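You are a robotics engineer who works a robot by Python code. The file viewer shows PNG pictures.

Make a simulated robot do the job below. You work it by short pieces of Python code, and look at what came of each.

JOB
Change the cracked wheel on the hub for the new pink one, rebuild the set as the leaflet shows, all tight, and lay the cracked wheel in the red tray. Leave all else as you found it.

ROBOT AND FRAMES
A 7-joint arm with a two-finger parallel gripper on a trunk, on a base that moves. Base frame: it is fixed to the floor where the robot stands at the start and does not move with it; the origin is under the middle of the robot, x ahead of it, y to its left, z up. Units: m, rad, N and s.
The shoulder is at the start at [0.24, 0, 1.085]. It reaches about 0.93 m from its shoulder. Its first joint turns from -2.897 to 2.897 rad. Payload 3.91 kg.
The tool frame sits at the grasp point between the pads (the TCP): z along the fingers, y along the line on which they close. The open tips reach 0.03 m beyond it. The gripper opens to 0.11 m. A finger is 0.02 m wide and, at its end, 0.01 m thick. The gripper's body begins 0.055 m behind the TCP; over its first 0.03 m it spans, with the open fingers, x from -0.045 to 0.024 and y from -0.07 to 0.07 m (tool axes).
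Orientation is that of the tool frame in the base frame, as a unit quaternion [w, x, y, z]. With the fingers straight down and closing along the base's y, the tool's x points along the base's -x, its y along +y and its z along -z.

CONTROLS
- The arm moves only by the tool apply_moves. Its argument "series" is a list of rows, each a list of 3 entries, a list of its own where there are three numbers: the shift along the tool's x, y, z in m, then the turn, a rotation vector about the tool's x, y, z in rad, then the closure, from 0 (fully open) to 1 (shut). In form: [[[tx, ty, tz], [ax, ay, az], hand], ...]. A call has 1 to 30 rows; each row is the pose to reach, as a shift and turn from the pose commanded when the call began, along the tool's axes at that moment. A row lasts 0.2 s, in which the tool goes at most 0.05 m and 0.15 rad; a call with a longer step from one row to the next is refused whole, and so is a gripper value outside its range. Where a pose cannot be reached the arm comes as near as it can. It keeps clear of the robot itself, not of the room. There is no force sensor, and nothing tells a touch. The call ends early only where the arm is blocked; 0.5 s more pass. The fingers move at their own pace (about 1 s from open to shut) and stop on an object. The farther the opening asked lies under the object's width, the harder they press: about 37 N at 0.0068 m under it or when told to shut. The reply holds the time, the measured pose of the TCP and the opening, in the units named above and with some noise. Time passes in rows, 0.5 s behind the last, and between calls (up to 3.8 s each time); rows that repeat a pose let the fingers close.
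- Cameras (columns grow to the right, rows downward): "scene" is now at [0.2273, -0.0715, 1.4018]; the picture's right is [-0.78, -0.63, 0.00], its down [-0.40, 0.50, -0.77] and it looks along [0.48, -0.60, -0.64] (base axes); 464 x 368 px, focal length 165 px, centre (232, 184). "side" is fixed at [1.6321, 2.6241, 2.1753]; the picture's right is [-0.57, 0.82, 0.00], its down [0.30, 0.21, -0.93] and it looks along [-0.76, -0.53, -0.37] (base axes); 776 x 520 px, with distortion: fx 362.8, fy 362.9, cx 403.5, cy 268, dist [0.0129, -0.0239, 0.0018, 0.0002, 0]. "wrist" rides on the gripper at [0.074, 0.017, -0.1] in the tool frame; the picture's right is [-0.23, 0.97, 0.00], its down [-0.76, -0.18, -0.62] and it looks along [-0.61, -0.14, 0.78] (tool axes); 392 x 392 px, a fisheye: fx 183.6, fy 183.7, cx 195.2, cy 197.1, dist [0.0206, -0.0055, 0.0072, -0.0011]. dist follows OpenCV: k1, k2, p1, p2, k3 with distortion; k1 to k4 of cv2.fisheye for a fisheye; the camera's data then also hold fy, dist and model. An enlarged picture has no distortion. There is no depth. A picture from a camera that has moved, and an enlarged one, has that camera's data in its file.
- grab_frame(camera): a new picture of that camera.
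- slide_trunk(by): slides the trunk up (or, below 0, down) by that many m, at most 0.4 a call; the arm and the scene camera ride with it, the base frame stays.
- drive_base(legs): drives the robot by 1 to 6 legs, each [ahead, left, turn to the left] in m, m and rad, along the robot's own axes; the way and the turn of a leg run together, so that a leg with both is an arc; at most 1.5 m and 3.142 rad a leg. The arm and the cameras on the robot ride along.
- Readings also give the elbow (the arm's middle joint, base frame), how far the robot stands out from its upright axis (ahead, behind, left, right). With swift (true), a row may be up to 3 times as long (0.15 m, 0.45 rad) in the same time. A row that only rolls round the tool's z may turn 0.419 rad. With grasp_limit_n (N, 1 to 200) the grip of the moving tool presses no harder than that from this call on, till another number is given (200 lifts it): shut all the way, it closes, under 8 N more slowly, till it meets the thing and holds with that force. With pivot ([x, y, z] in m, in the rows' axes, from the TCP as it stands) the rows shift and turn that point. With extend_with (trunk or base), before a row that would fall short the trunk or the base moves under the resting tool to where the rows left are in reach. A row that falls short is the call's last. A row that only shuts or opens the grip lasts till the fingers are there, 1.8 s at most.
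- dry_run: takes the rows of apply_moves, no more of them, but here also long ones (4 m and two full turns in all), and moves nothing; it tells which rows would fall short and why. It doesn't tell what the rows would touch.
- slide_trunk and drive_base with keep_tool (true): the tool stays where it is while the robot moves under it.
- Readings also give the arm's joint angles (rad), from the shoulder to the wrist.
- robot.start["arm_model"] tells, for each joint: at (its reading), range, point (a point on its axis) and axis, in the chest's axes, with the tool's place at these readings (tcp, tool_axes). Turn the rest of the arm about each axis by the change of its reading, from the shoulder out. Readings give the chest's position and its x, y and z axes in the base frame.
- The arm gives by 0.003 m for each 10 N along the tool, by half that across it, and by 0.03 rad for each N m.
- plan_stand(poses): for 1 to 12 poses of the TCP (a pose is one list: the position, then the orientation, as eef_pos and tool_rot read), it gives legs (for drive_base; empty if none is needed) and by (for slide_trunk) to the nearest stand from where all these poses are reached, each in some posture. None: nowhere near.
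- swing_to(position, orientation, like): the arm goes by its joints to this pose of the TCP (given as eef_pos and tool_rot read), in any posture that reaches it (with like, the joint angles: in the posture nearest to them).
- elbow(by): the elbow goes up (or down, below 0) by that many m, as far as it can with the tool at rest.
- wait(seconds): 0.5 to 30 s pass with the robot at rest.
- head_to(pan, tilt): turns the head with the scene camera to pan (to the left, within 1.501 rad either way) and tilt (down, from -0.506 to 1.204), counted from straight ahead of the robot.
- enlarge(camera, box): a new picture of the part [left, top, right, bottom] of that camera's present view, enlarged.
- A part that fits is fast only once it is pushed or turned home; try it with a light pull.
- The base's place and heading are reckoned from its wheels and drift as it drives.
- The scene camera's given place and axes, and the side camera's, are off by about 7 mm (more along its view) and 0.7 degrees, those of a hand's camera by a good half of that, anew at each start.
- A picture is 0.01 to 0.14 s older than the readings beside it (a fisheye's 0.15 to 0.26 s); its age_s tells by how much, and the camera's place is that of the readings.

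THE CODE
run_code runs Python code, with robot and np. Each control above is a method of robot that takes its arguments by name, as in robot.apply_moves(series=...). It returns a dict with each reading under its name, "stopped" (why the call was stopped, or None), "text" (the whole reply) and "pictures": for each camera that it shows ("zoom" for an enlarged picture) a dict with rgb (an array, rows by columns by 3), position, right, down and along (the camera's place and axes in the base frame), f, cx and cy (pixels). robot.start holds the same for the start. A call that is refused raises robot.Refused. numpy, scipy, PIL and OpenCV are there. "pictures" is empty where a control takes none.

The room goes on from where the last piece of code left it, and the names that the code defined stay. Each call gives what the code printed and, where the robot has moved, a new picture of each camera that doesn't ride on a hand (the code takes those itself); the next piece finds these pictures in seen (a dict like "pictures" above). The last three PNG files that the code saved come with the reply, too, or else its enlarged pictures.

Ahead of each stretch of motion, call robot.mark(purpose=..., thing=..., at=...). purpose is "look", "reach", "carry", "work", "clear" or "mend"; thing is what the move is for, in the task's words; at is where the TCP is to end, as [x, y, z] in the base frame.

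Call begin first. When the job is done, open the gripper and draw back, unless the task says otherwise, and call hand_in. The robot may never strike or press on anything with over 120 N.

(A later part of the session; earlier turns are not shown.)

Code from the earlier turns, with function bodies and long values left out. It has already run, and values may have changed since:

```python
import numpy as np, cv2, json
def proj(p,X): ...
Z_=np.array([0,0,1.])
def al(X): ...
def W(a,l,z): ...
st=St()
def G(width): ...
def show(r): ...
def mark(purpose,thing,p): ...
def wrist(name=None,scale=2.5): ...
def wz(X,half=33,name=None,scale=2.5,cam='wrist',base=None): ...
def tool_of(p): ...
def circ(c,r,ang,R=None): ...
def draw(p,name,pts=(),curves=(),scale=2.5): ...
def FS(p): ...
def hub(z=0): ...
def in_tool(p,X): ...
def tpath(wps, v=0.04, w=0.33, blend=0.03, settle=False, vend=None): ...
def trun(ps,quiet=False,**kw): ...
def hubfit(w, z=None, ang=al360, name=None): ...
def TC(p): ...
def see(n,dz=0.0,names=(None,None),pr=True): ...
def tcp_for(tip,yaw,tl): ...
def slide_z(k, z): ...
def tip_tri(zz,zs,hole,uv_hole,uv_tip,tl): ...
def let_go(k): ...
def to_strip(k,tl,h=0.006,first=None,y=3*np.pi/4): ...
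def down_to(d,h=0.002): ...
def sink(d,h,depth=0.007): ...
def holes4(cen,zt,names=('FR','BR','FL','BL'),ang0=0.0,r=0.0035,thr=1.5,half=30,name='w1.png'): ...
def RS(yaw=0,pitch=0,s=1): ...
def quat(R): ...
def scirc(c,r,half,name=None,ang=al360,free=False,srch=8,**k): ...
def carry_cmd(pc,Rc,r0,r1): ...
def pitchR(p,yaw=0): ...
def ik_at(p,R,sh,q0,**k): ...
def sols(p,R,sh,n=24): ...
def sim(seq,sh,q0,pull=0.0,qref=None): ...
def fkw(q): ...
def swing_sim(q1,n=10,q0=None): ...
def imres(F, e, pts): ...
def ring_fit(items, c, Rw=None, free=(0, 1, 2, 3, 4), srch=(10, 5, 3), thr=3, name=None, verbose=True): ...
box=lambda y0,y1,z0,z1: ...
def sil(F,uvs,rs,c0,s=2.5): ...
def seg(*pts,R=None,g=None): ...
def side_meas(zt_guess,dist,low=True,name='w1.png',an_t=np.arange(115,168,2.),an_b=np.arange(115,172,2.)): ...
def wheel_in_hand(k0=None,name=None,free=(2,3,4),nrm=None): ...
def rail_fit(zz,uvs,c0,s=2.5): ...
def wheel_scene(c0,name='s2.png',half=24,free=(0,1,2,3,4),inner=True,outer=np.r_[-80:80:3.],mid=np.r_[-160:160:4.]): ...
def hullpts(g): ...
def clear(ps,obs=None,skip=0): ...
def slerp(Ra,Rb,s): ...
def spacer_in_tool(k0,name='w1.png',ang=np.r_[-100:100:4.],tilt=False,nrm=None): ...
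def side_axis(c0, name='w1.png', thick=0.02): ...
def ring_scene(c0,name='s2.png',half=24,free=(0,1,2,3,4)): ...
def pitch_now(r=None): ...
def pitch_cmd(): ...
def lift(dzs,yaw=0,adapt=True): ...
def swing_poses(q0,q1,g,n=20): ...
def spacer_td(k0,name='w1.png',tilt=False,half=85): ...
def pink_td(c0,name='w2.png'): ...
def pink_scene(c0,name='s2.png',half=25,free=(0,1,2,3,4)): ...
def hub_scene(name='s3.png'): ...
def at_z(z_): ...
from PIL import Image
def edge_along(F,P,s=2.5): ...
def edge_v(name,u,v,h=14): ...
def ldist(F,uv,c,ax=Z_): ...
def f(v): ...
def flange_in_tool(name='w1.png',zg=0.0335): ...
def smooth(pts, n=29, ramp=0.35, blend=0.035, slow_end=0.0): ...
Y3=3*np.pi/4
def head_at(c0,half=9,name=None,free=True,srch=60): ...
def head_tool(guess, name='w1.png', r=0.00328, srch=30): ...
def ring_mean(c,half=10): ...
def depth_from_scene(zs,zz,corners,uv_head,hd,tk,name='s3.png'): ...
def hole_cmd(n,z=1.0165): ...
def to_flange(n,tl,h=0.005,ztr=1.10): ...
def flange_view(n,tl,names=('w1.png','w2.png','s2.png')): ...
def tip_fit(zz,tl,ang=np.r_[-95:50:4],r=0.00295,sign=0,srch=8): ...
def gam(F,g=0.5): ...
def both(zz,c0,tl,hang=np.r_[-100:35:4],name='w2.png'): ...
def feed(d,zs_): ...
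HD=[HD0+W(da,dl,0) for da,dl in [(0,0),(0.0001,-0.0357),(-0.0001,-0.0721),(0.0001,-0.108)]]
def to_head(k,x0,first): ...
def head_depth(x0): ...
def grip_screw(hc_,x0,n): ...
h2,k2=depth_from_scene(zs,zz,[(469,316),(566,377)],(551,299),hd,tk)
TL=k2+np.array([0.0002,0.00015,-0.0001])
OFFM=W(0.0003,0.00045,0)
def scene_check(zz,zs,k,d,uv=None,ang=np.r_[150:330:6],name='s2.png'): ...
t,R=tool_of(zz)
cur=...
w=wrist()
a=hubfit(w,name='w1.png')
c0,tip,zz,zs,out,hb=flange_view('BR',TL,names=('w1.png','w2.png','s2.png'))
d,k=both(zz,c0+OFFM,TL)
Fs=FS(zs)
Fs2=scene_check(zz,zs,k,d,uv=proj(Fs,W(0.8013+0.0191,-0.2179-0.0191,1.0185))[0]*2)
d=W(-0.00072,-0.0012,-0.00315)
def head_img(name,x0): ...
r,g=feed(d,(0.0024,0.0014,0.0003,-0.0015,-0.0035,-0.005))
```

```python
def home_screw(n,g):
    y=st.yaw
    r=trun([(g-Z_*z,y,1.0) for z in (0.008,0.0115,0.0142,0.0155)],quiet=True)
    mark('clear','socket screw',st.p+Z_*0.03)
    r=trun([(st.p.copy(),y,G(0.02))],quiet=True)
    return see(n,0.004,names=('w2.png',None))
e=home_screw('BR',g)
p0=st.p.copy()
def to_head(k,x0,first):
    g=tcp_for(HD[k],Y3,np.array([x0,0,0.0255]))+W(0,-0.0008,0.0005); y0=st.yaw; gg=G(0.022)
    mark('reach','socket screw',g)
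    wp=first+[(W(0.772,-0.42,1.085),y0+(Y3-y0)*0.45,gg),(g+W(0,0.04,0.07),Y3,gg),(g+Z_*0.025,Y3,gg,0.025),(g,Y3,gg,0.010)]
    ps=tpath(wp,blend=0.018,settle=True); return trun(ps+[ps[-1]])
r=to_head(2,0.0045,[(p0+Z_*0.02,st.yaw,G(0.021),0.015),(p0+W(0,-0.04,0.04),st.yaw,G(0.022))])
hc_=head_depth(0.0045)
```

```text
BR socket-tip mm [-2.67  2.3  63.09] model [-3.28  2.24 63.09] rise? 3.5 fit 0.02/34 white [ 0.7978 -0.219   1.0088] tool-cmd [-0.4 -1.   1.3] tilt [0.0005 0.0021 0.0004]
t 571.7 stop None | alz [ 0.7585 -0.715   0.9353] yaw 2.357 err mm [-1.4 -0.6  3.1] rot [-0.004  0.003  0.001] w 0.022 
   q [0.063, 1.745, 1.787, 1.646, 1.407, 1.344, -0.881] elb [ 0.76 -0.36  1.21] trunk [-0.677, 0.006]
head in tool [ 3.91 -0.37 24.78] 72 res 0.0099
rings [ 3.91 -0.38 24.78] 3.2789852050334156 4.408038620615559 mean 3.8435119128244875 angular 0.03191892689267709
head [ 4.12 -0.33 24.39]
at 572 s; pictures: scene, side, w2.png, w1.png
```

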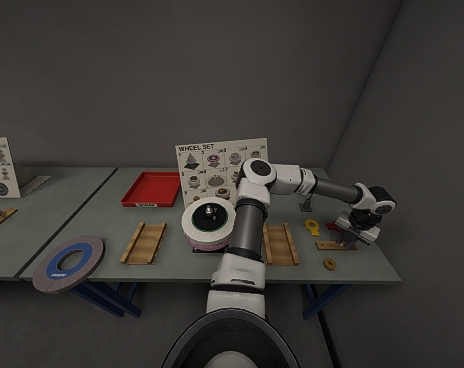

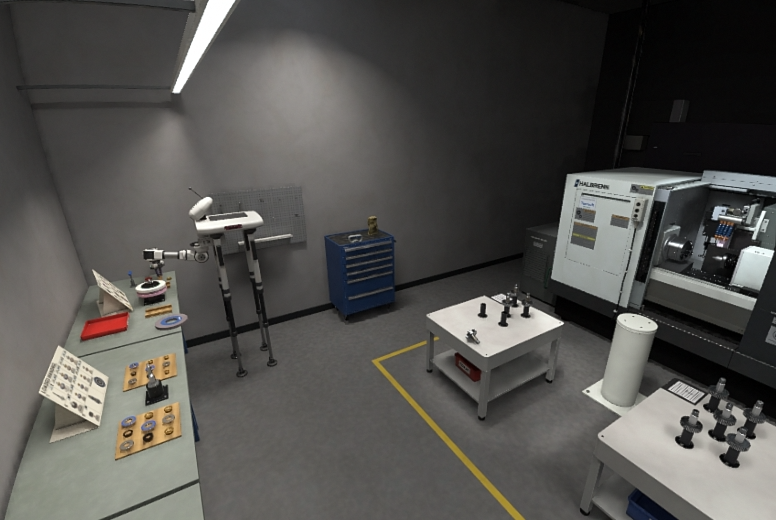

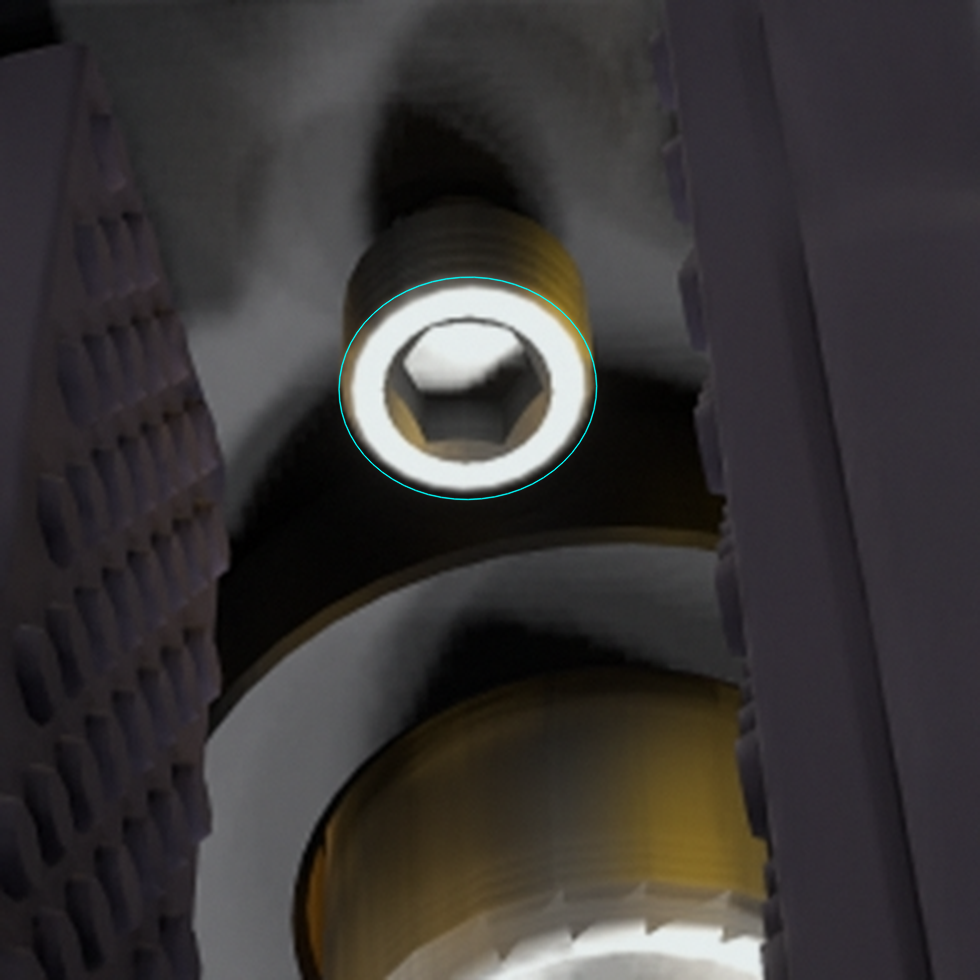

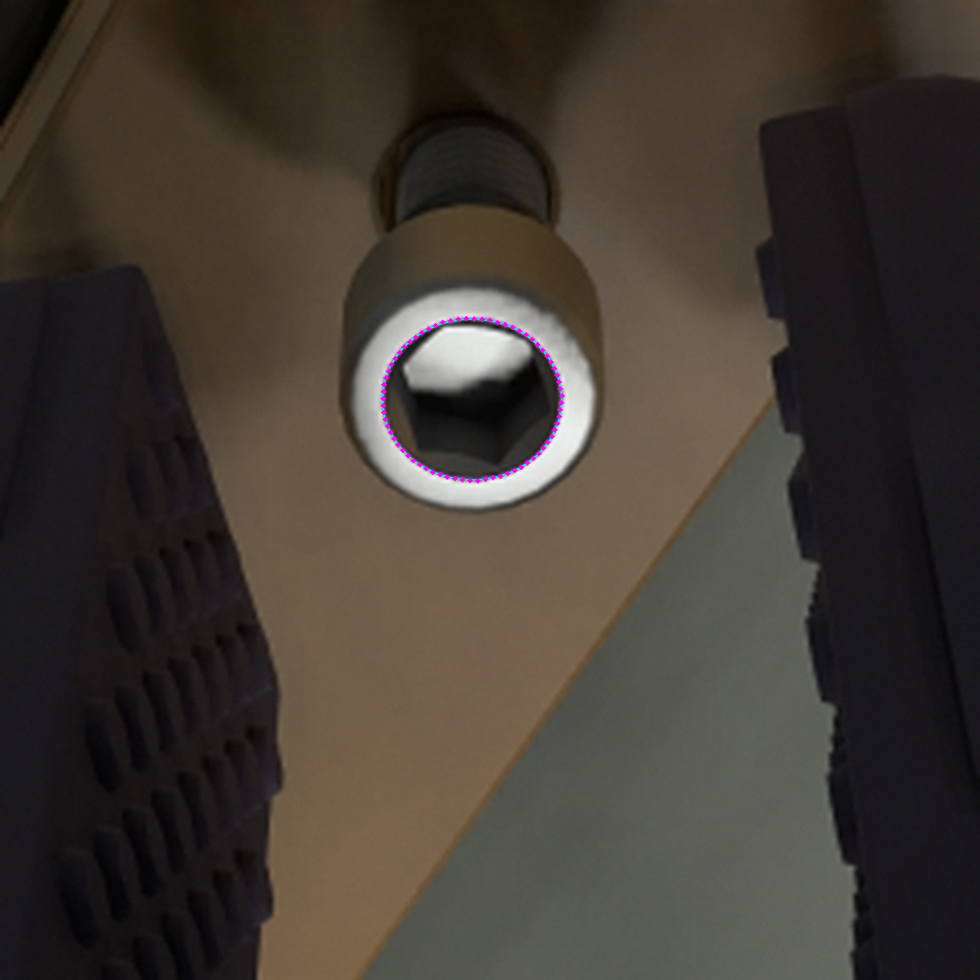

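```python
hd,tk,zz,zs=grip_screw(hc_,0.005,'FL')
```

```text
t 574.4 stop None | alz [ 0.7598 -0.7129  0.952 ] yaw 2.357 err mm [0.3 0.7 3.2] rot [-0.004  0.003  0.001] w 0.0088 
   q [0.056, 1.768, 1.763, 1.651, 1.384, 1.365, -0.876] elb [ 0.76 -0.36  1.23] trunk [-0.677, 0.006]
head [ 3.92 -0.03 25.5 ] 46 1.6749700400009622e-05 tip [ 4.03 -0.59 51.5 ] 30 1.656365645670804e-05
at 574 s; pictures: scene, side, w1.png, s2.png
```

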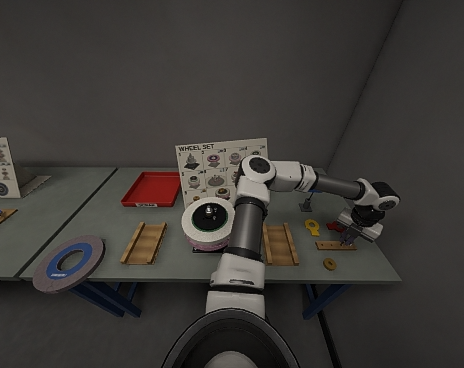

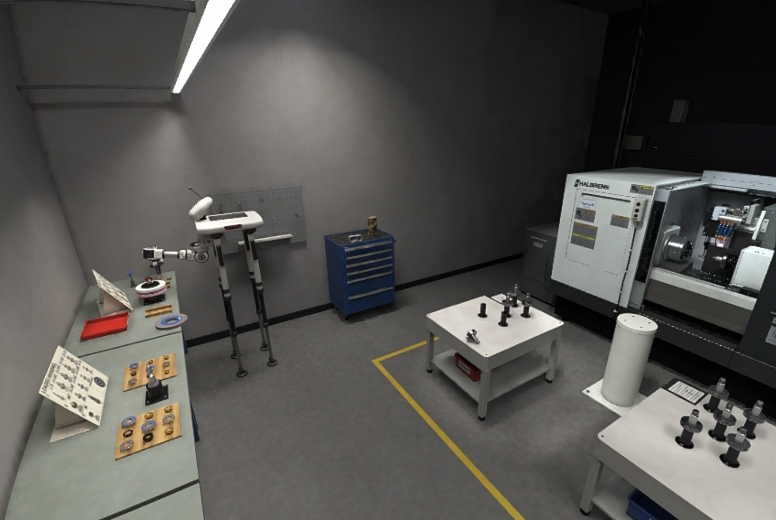

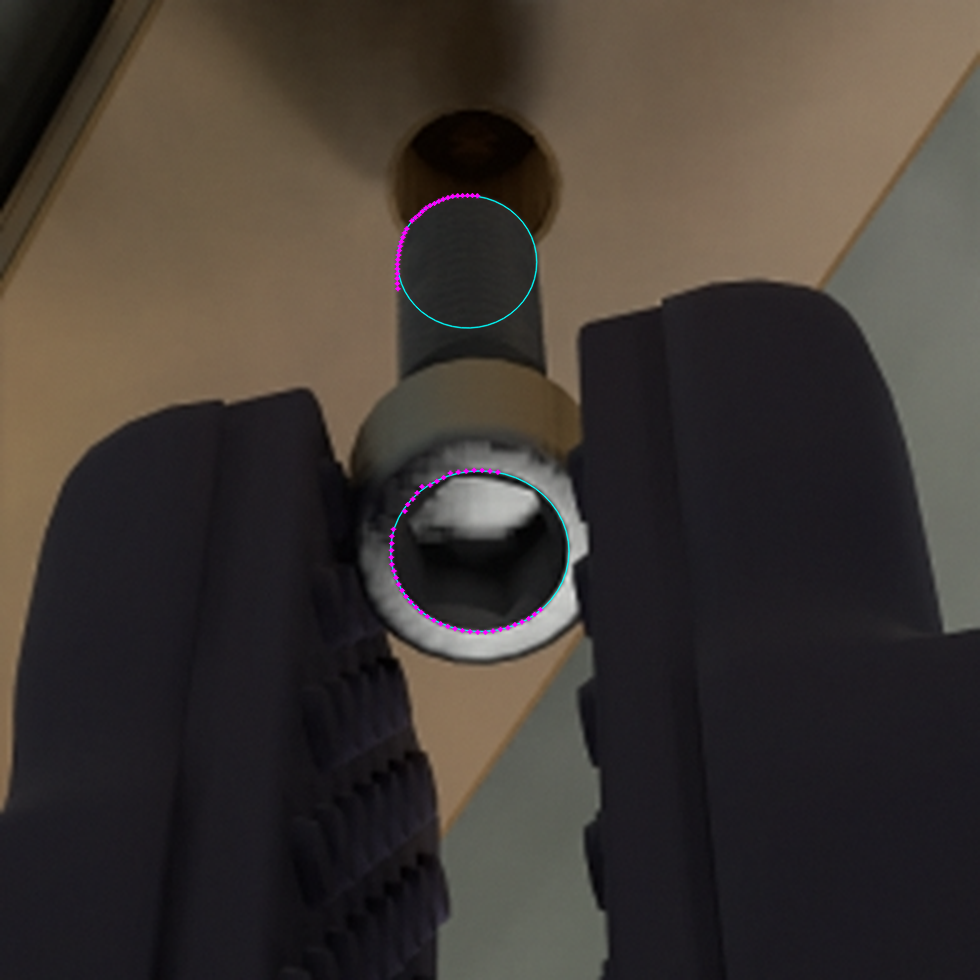

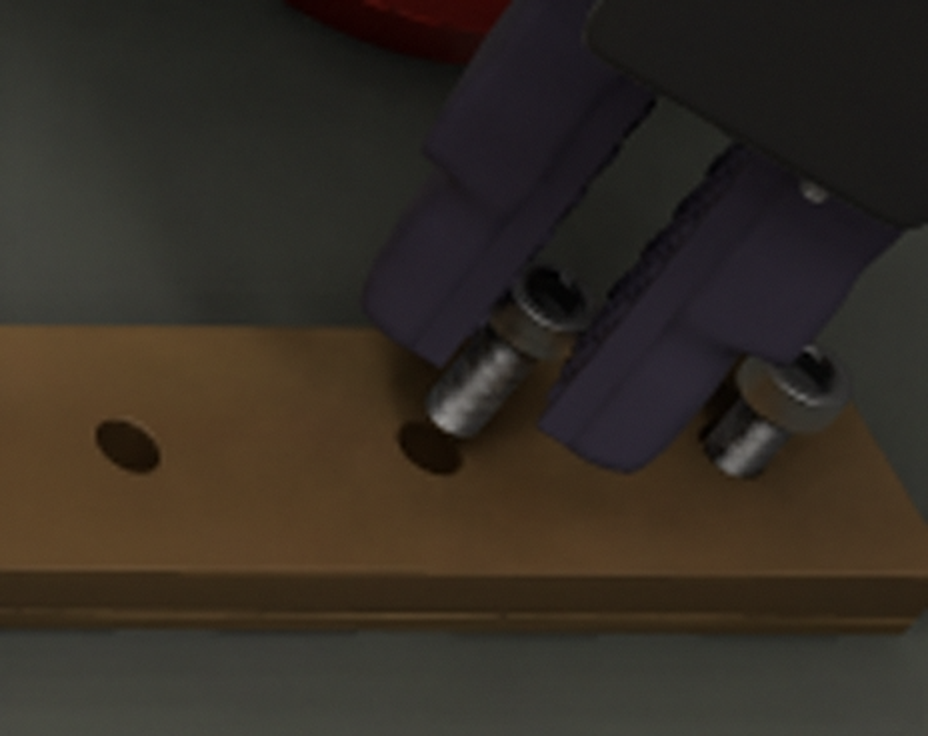

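```python
h2,k2=depth_from_scene(zs,zz,[(442,366),(538,426)],(551,299),hd,tk)
TL=k2+np.array([0.0,0.00008,-0.0001])
def to_flange(n,tl,off,y,h=0.005,ztr=1.10,dl=0.05):
    y0=st.yaw; hov=tcp_for(hole_cmd(n)+off+Z_*h,y,tl); ah=al(hov)
    mark('carry','socket screw',hov-Z_*0.02)
    wp=[(st.p+W(0,0.012,0.04),y0,1.0,0.03),(W(0.772,-0.43,1.10),y0+(y-y0)*0.6,1.0),(W(ah[0],ah[1]-dl,ztr),y,1.0),(W(ah[0],ah[1],ztr),y,1.0,0.03),(hov,y,1.0,0.012)]
    ps=tpath(wp,blend=0.016,settle=True); print(len(ps)); return trun(ps+[ps[-1]])
r=to_flange('FL',TL,W(0.0005,-0.001,0),Y3,h=0.006,ztr=1.11,dl=0.08)
c0,tip,zz,zs,out,hb=flange_view('FL',TL,names=('w1.png','w2.png','s2.png'))
```

```text
head [ 3.51 -0.07 26.29] tip [ 3.7  -0.67 52.29] [6.50463277465611e-05, 6.504632774650034e-05]
22
t 579.1 stop None | alz [ 0.7775 -0.1966  1.0762] yaw 2.357 err mm [0.  0.8 1.5] rot [-0.004  0.003  0.001] w 0.0087 
   q [-1.389, 1.784, 1.34, 2.147, 1.264, 1.642, -0.003] elb [0.5  0.03 1.25] trunk [-0.677, 0.006]
  FR vs model [-1.54  0.71] 0.028/60
  BL vs model [1.01 0.03] 0.067/60
  FL vs model [0.82 0.26] 0.043/49
  BR vs model [1.1 0.7] 0.017/60
FL model hole - tip [-1.47  0.72 -5.66] white [ 0.7988 -0.2184  1.0087]
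at 579 s; pictures: scene, side, w1.png, w2.png, s2.png
```

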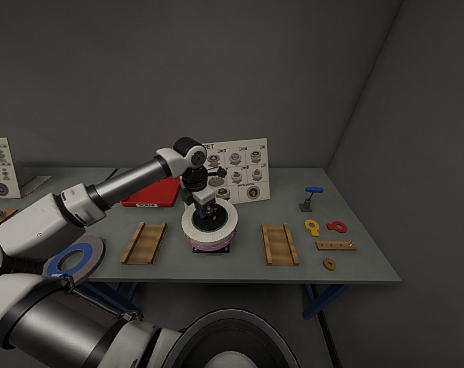

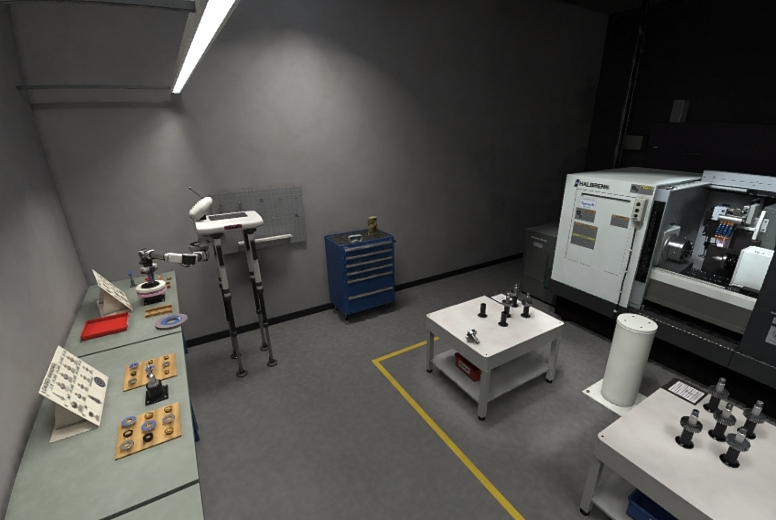

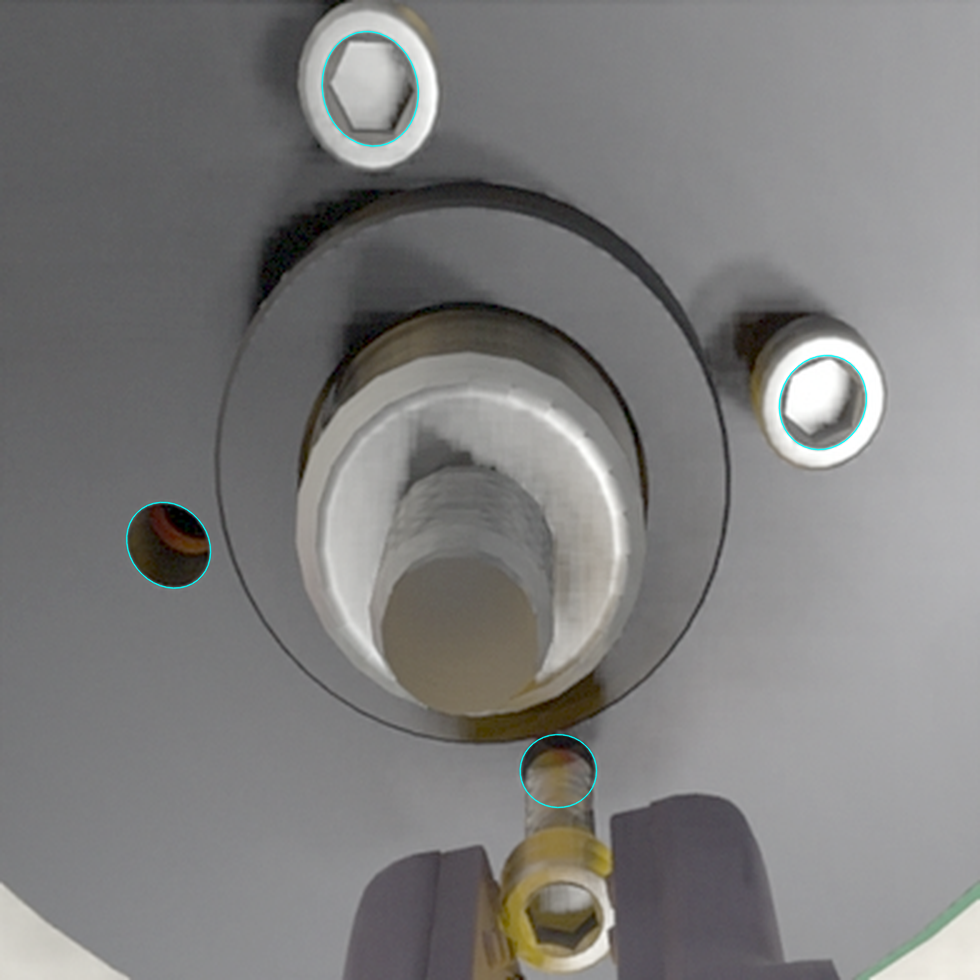

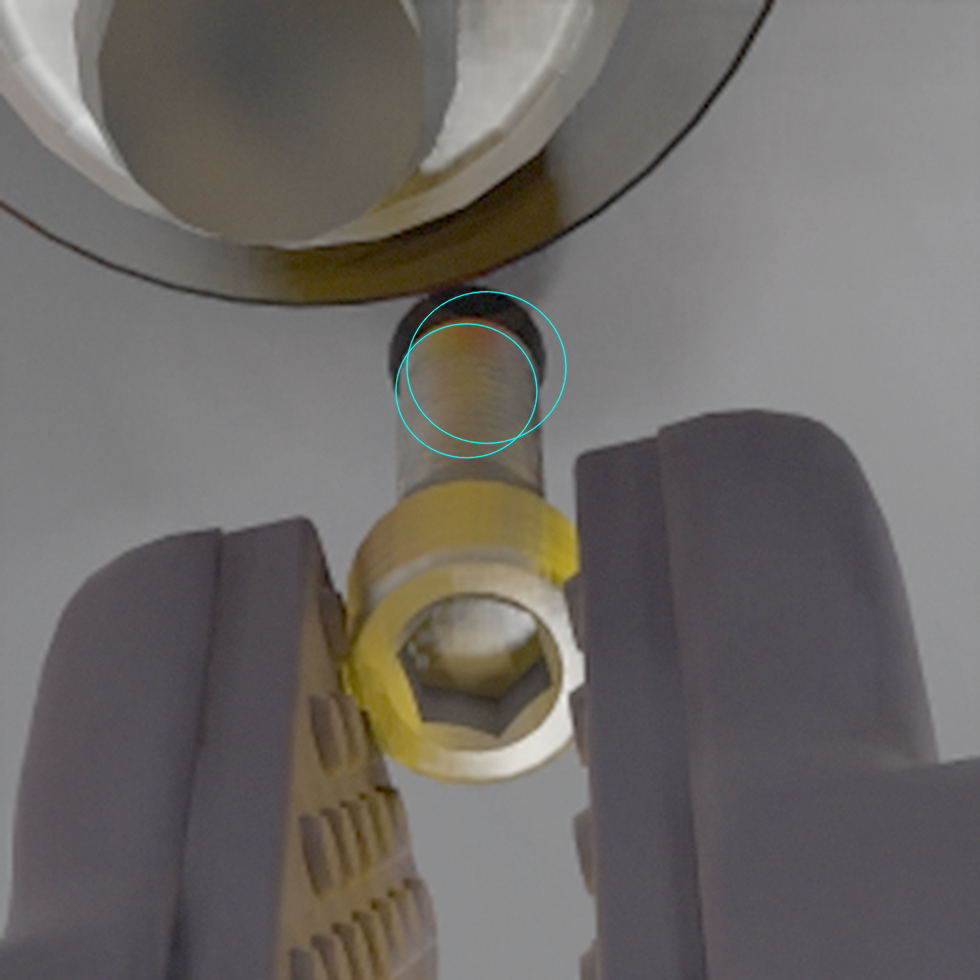

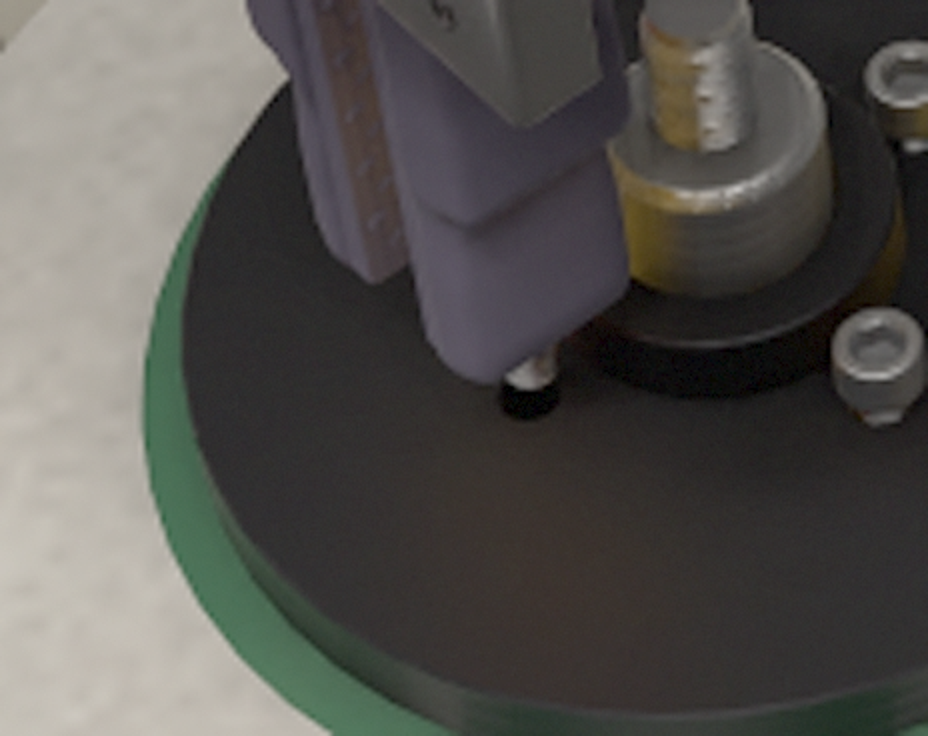

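```python
d,k=both(zz,c0+W(0.0008,0.00026,0),TL,hang=np.r_[-85:115:4])
Fs=FS(zs)
Fs2=scene_check(zz,zs,k,d,uv=(529,396),ang=np.r_[110:280:6])
```

```text
tip [ 3.91 -0.42 52.19] hole [ 2.58 -0.84 57.86] hole-tip [-0.67  1.23 -5.66] hole vs given [ 0.03 -0.02 -0.  ]
at 579 s; pictures: w2.png, s2.png
```

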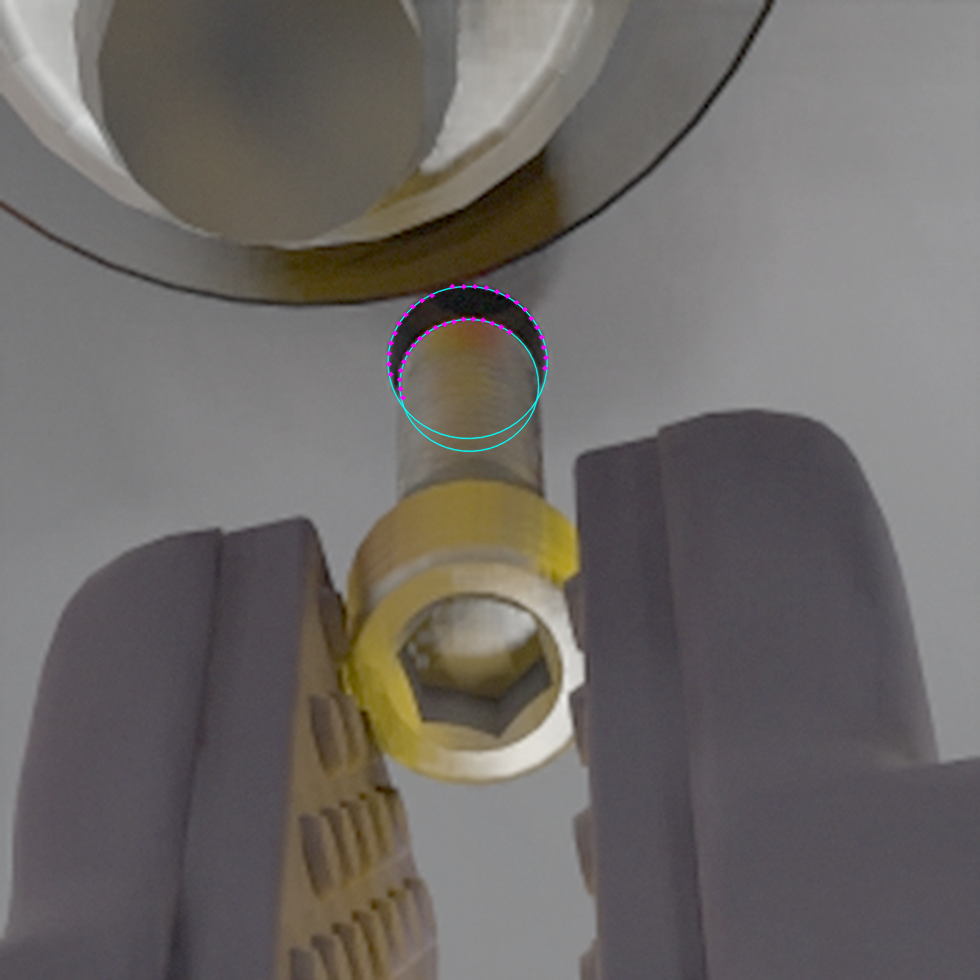

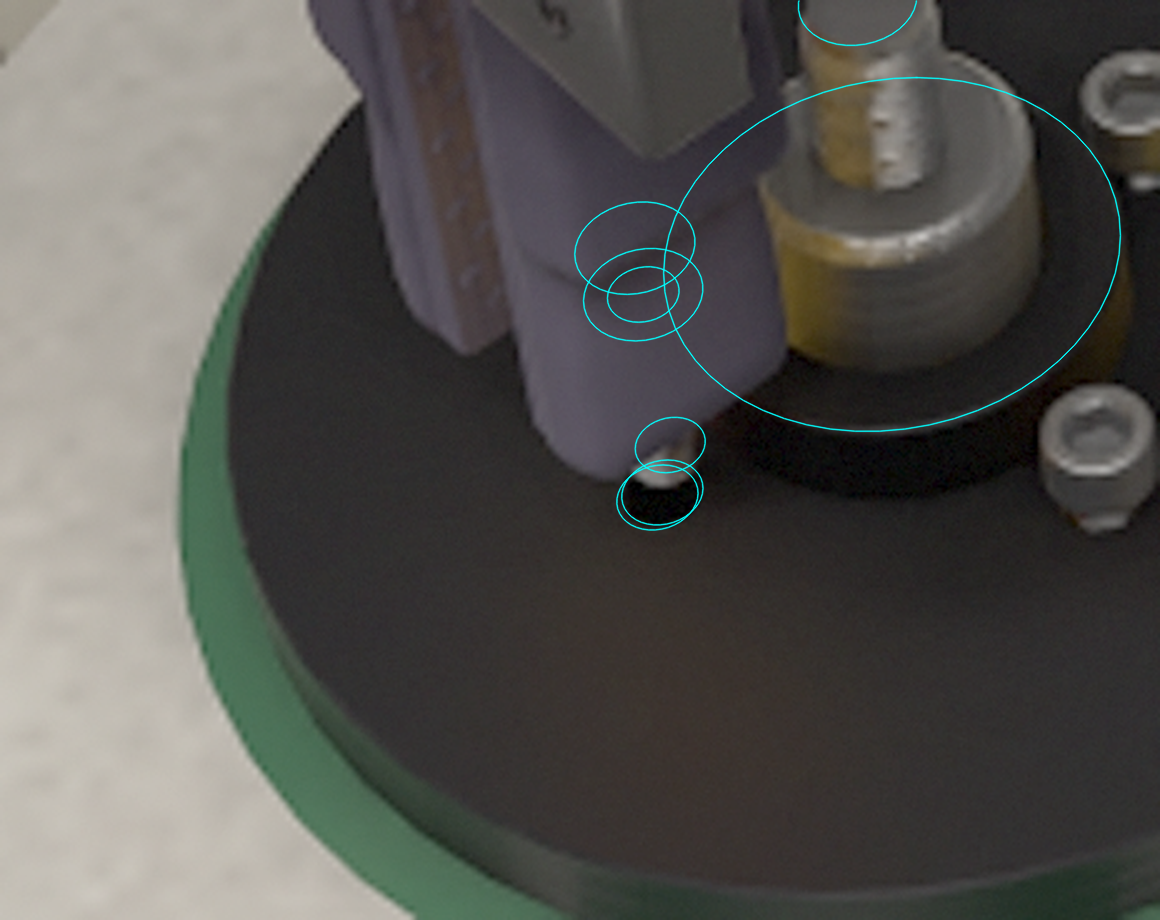

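```python
t,R=tool_of(zz); hole=t+R@k+d
cur=[np.array([[x,y,0.0316] for x,y in [(-0.0097,0.015),(-0.0097,0.0052),(0.0097,0.0052),(0.0097,0.015),(-0.0097,0.015)]])@R.T+t,np.array([[x,y,0.0316] for x,y in [(-0.0097,-0.0154),(-0.0097,-0.0056),(0.0097,-0.0056)]])@R.T+t,circ(hole,0.0035,np.linspace(0,6.29,40))]
draw(gam(Fs2,0.6),'s3.png',curves=cur,scale=2.5)
im=Image.open('s3.png'); im.crop((440,300,800,560)).resize((1080,780),Image.BICUBIC).save('s3.png')
im=Image.fromarray(gam(zs,0.5)['rgb']); im=im.resize((im.width*10,im.height*10),Image.BICUBIC).crop((2400,1650,2900,2200)).resize((1000,1100),Image.BICUBIC); im.save('s4.png')
print(proj(Fs2,hole)*20-[4800,3300],proj(Fs2,t+R@k)*20-[4800,3300]); print(st.last['time'],zz['age_s'],zs['age_s'])
```

```text
[[499.0963 638.7295]] [[561.9255 259.2672]]
579.1 0.17 0.046
at 579 s; pictures: s3.png, s4.png
```

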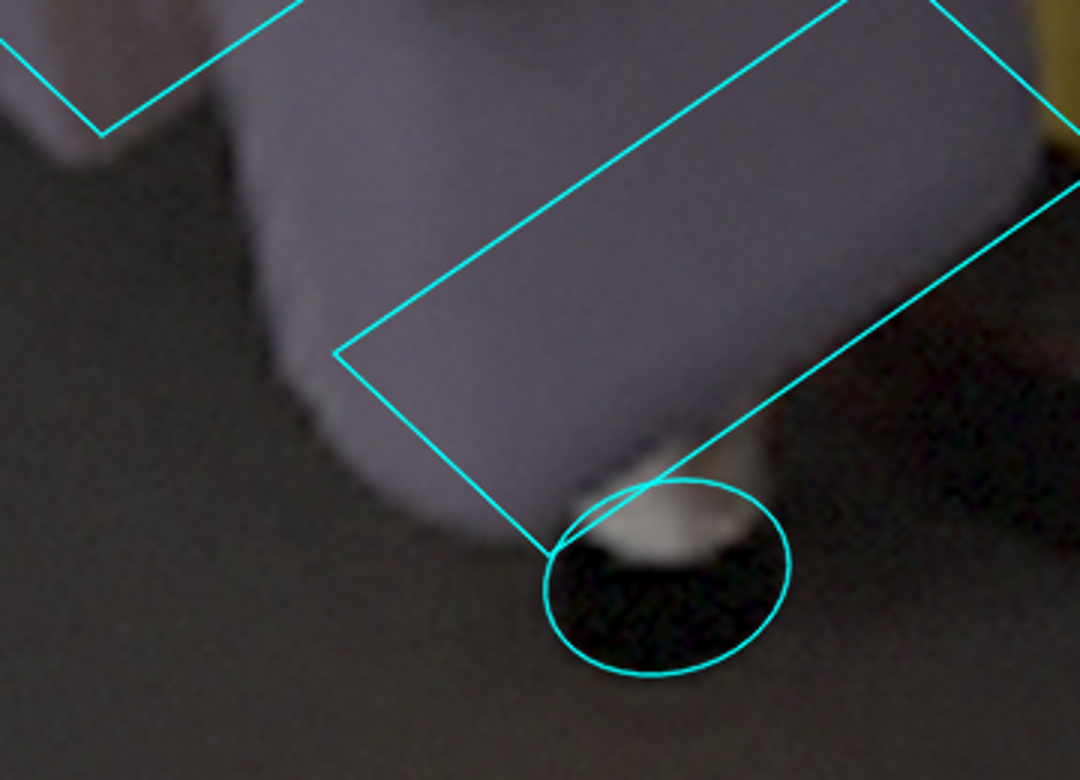

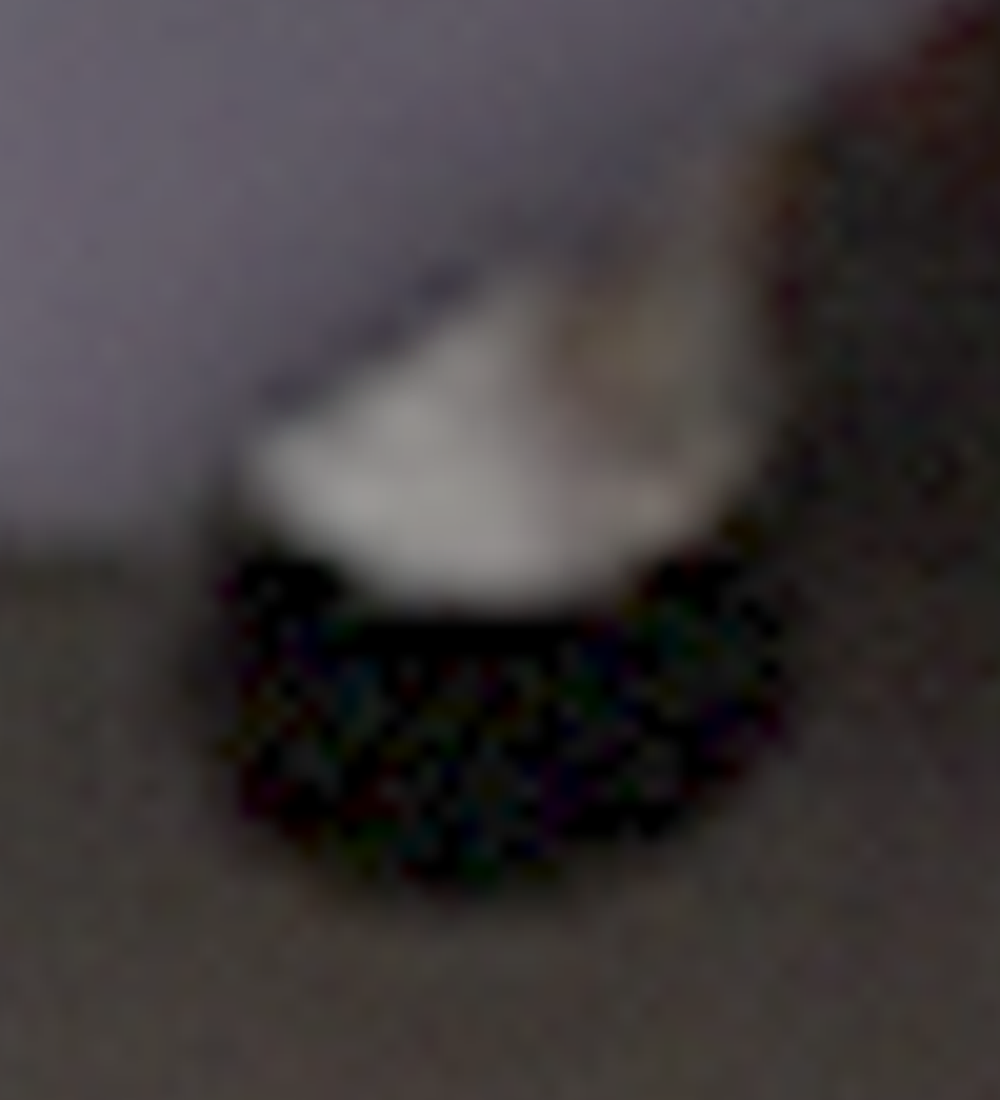

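```python
d=W(-0.00035,0.00071,-0.0044)
mark('work','socket screw',st.p+d-Z_*0.015)
r,g=feed(d,(0.003,0.0016,0.0003,-0.0015,-0.0035,-0.005))
head_img('w1.png',0.004)
```

```text
t 580.7 stop None | alz [ 0.7783 -0.196   1.0676] yaw 2.357 err mm [1.1 0.6 2.3] rot [-0.004  0.003  0.001] w 0.0087 
   q [-1.391, 1.773, 1.36, 2.154, 1.283, 1.63, -0.002] elb [0.5  0.03 1.24] trunk [-0.677, 0.006]
flange top in tool z 0.0489 white [ 0.7983 -0.2186  1.0078]
at 581 s; pictures: scene, side, w1.png
```

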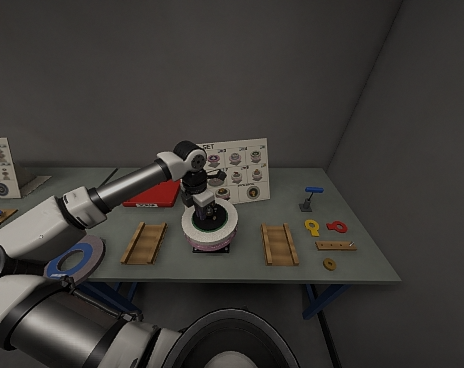

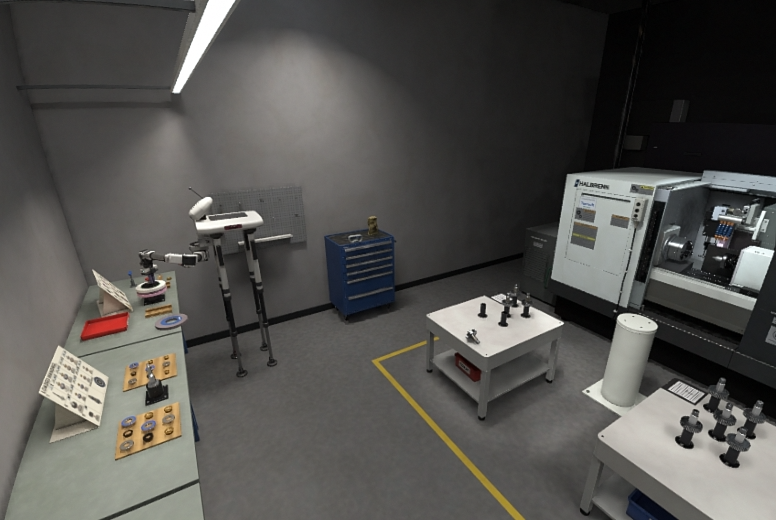

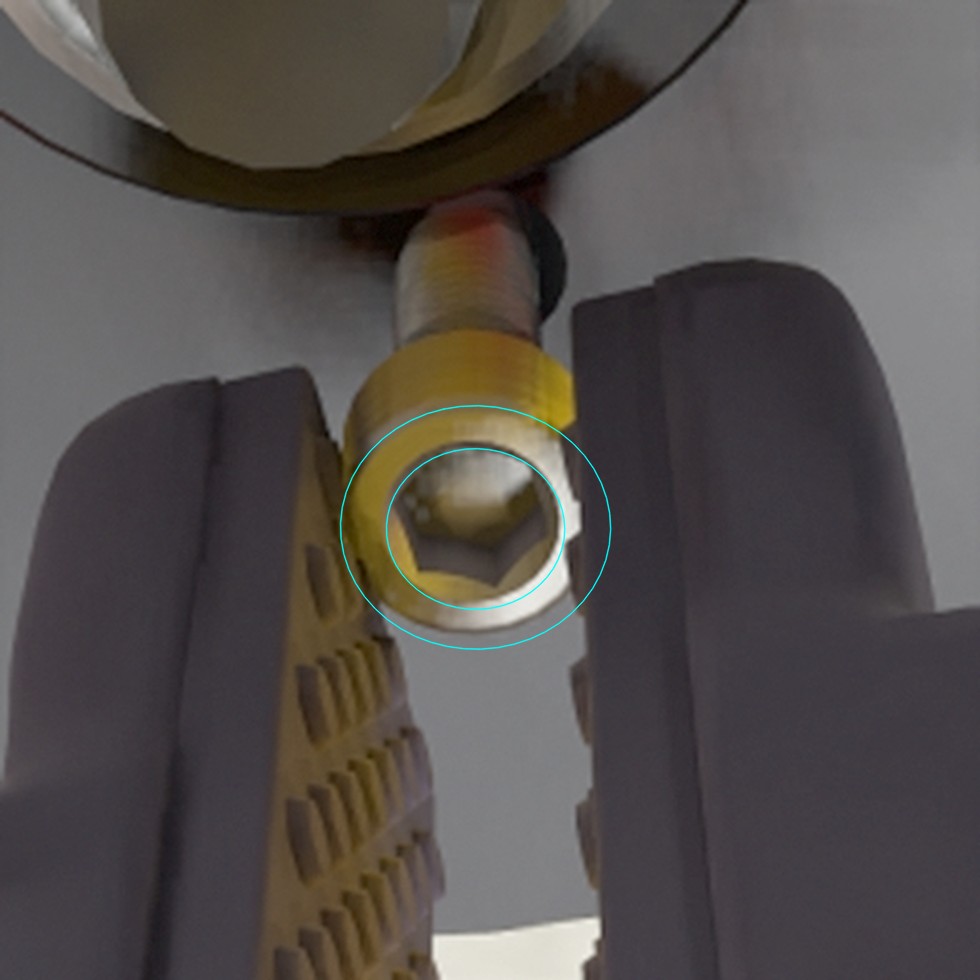

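```python
g=g+st.R@np.array([0.0001,0.0005,0])
e=home_screw('FL',g)
p0=st.p.copy()
assert e[2] is not None
zs=wz(hub(1.025),12,'s2.png',cam='scene')
```

```text
FL socket-tip mm [ 4.4  -4.47 62.1 ] model [ 4.02 -4.28 62.1 ] rise? 3.4 fit 0.01/34 white [ 0.7983 -0.2184  1.0089] tool-cmd [ 0.4 -0.1  1.9] tilt [-0.0011  0.0028  0.002 ]
at 583 s; pictures: scene, side, w2.png, s2.png
```

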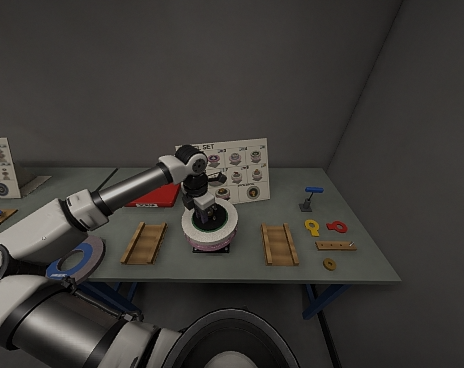

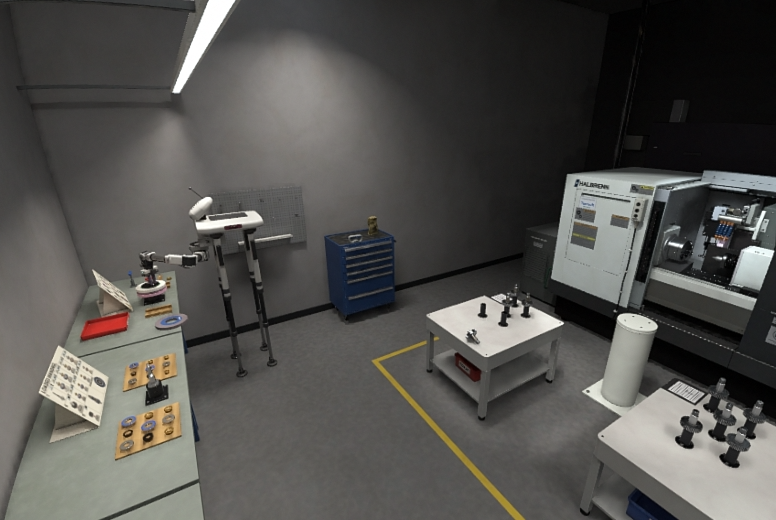

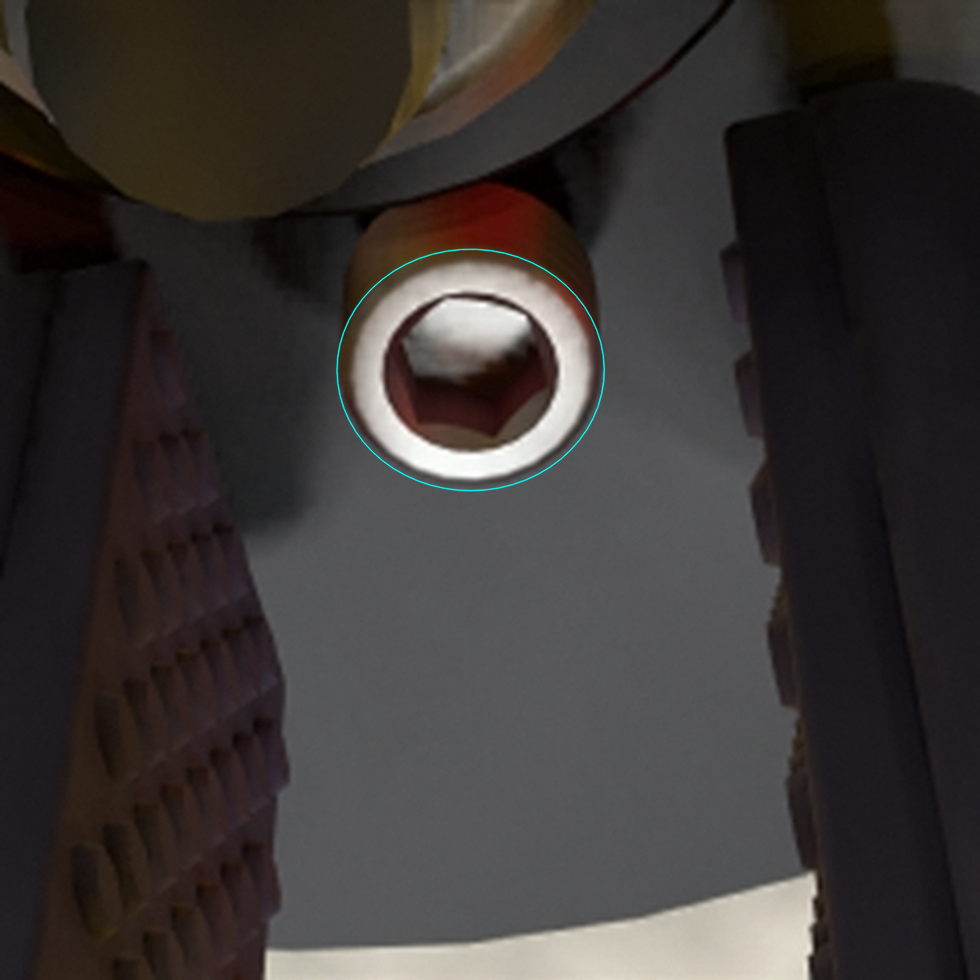

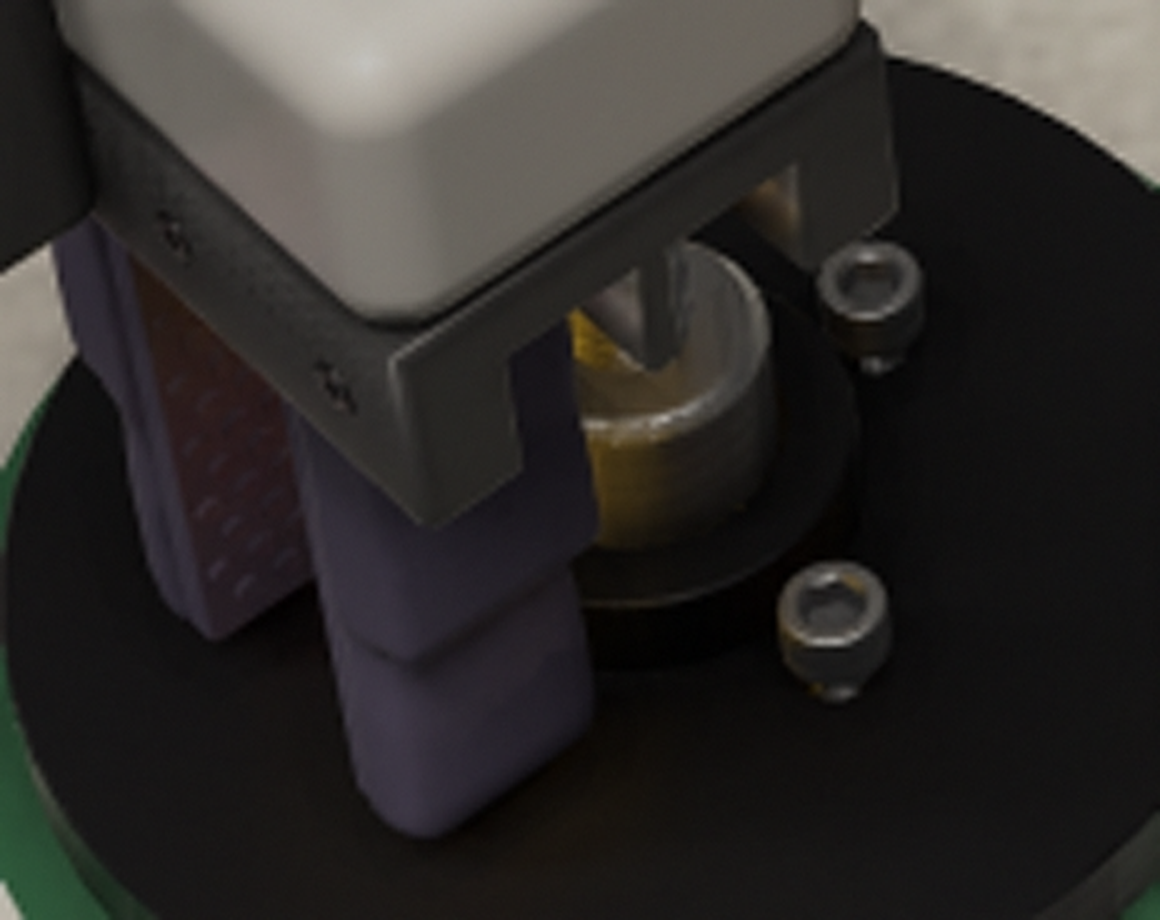

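```python
p0=st.p.copy()
r=to_head(3,0.0048,[(p0+Z_*0.02,st.yaw,G(0.021),0.015),(p0+W(-0.004,0,0.056),st.yaw,G(0.022),0.025),(p0+W(-0.012,-0.07,0.056),st.yaw,G(0.022))])
hc_=head_depth(0.0048)
```

```text
t 587.9 stop None | alz [ 0.7593 -0.7519  0.9333] yaw 2.357 err mm [-0.6 -1.8  1.1] rot [-0.002  0.     0.001] w 0.0215 
   q [0.164, 1.719, 1.789, 1.524, 1.408, 1.36, -0.866] elb [ 0.75 -0.4   1.21] trunk [-0.677, 0.006]
head in tool [ 3.63 -1.14 23.66] 72 res 0.0086
rings [ 3.62 -1.14 23.66] 3.281876906162503 4.421724140689415 mean 3.8518005234259585 angular 0.032288907912146336
head [ 3.96 -1.06 23.01]
at 588 s; pictures: scene, side, w1.png
```

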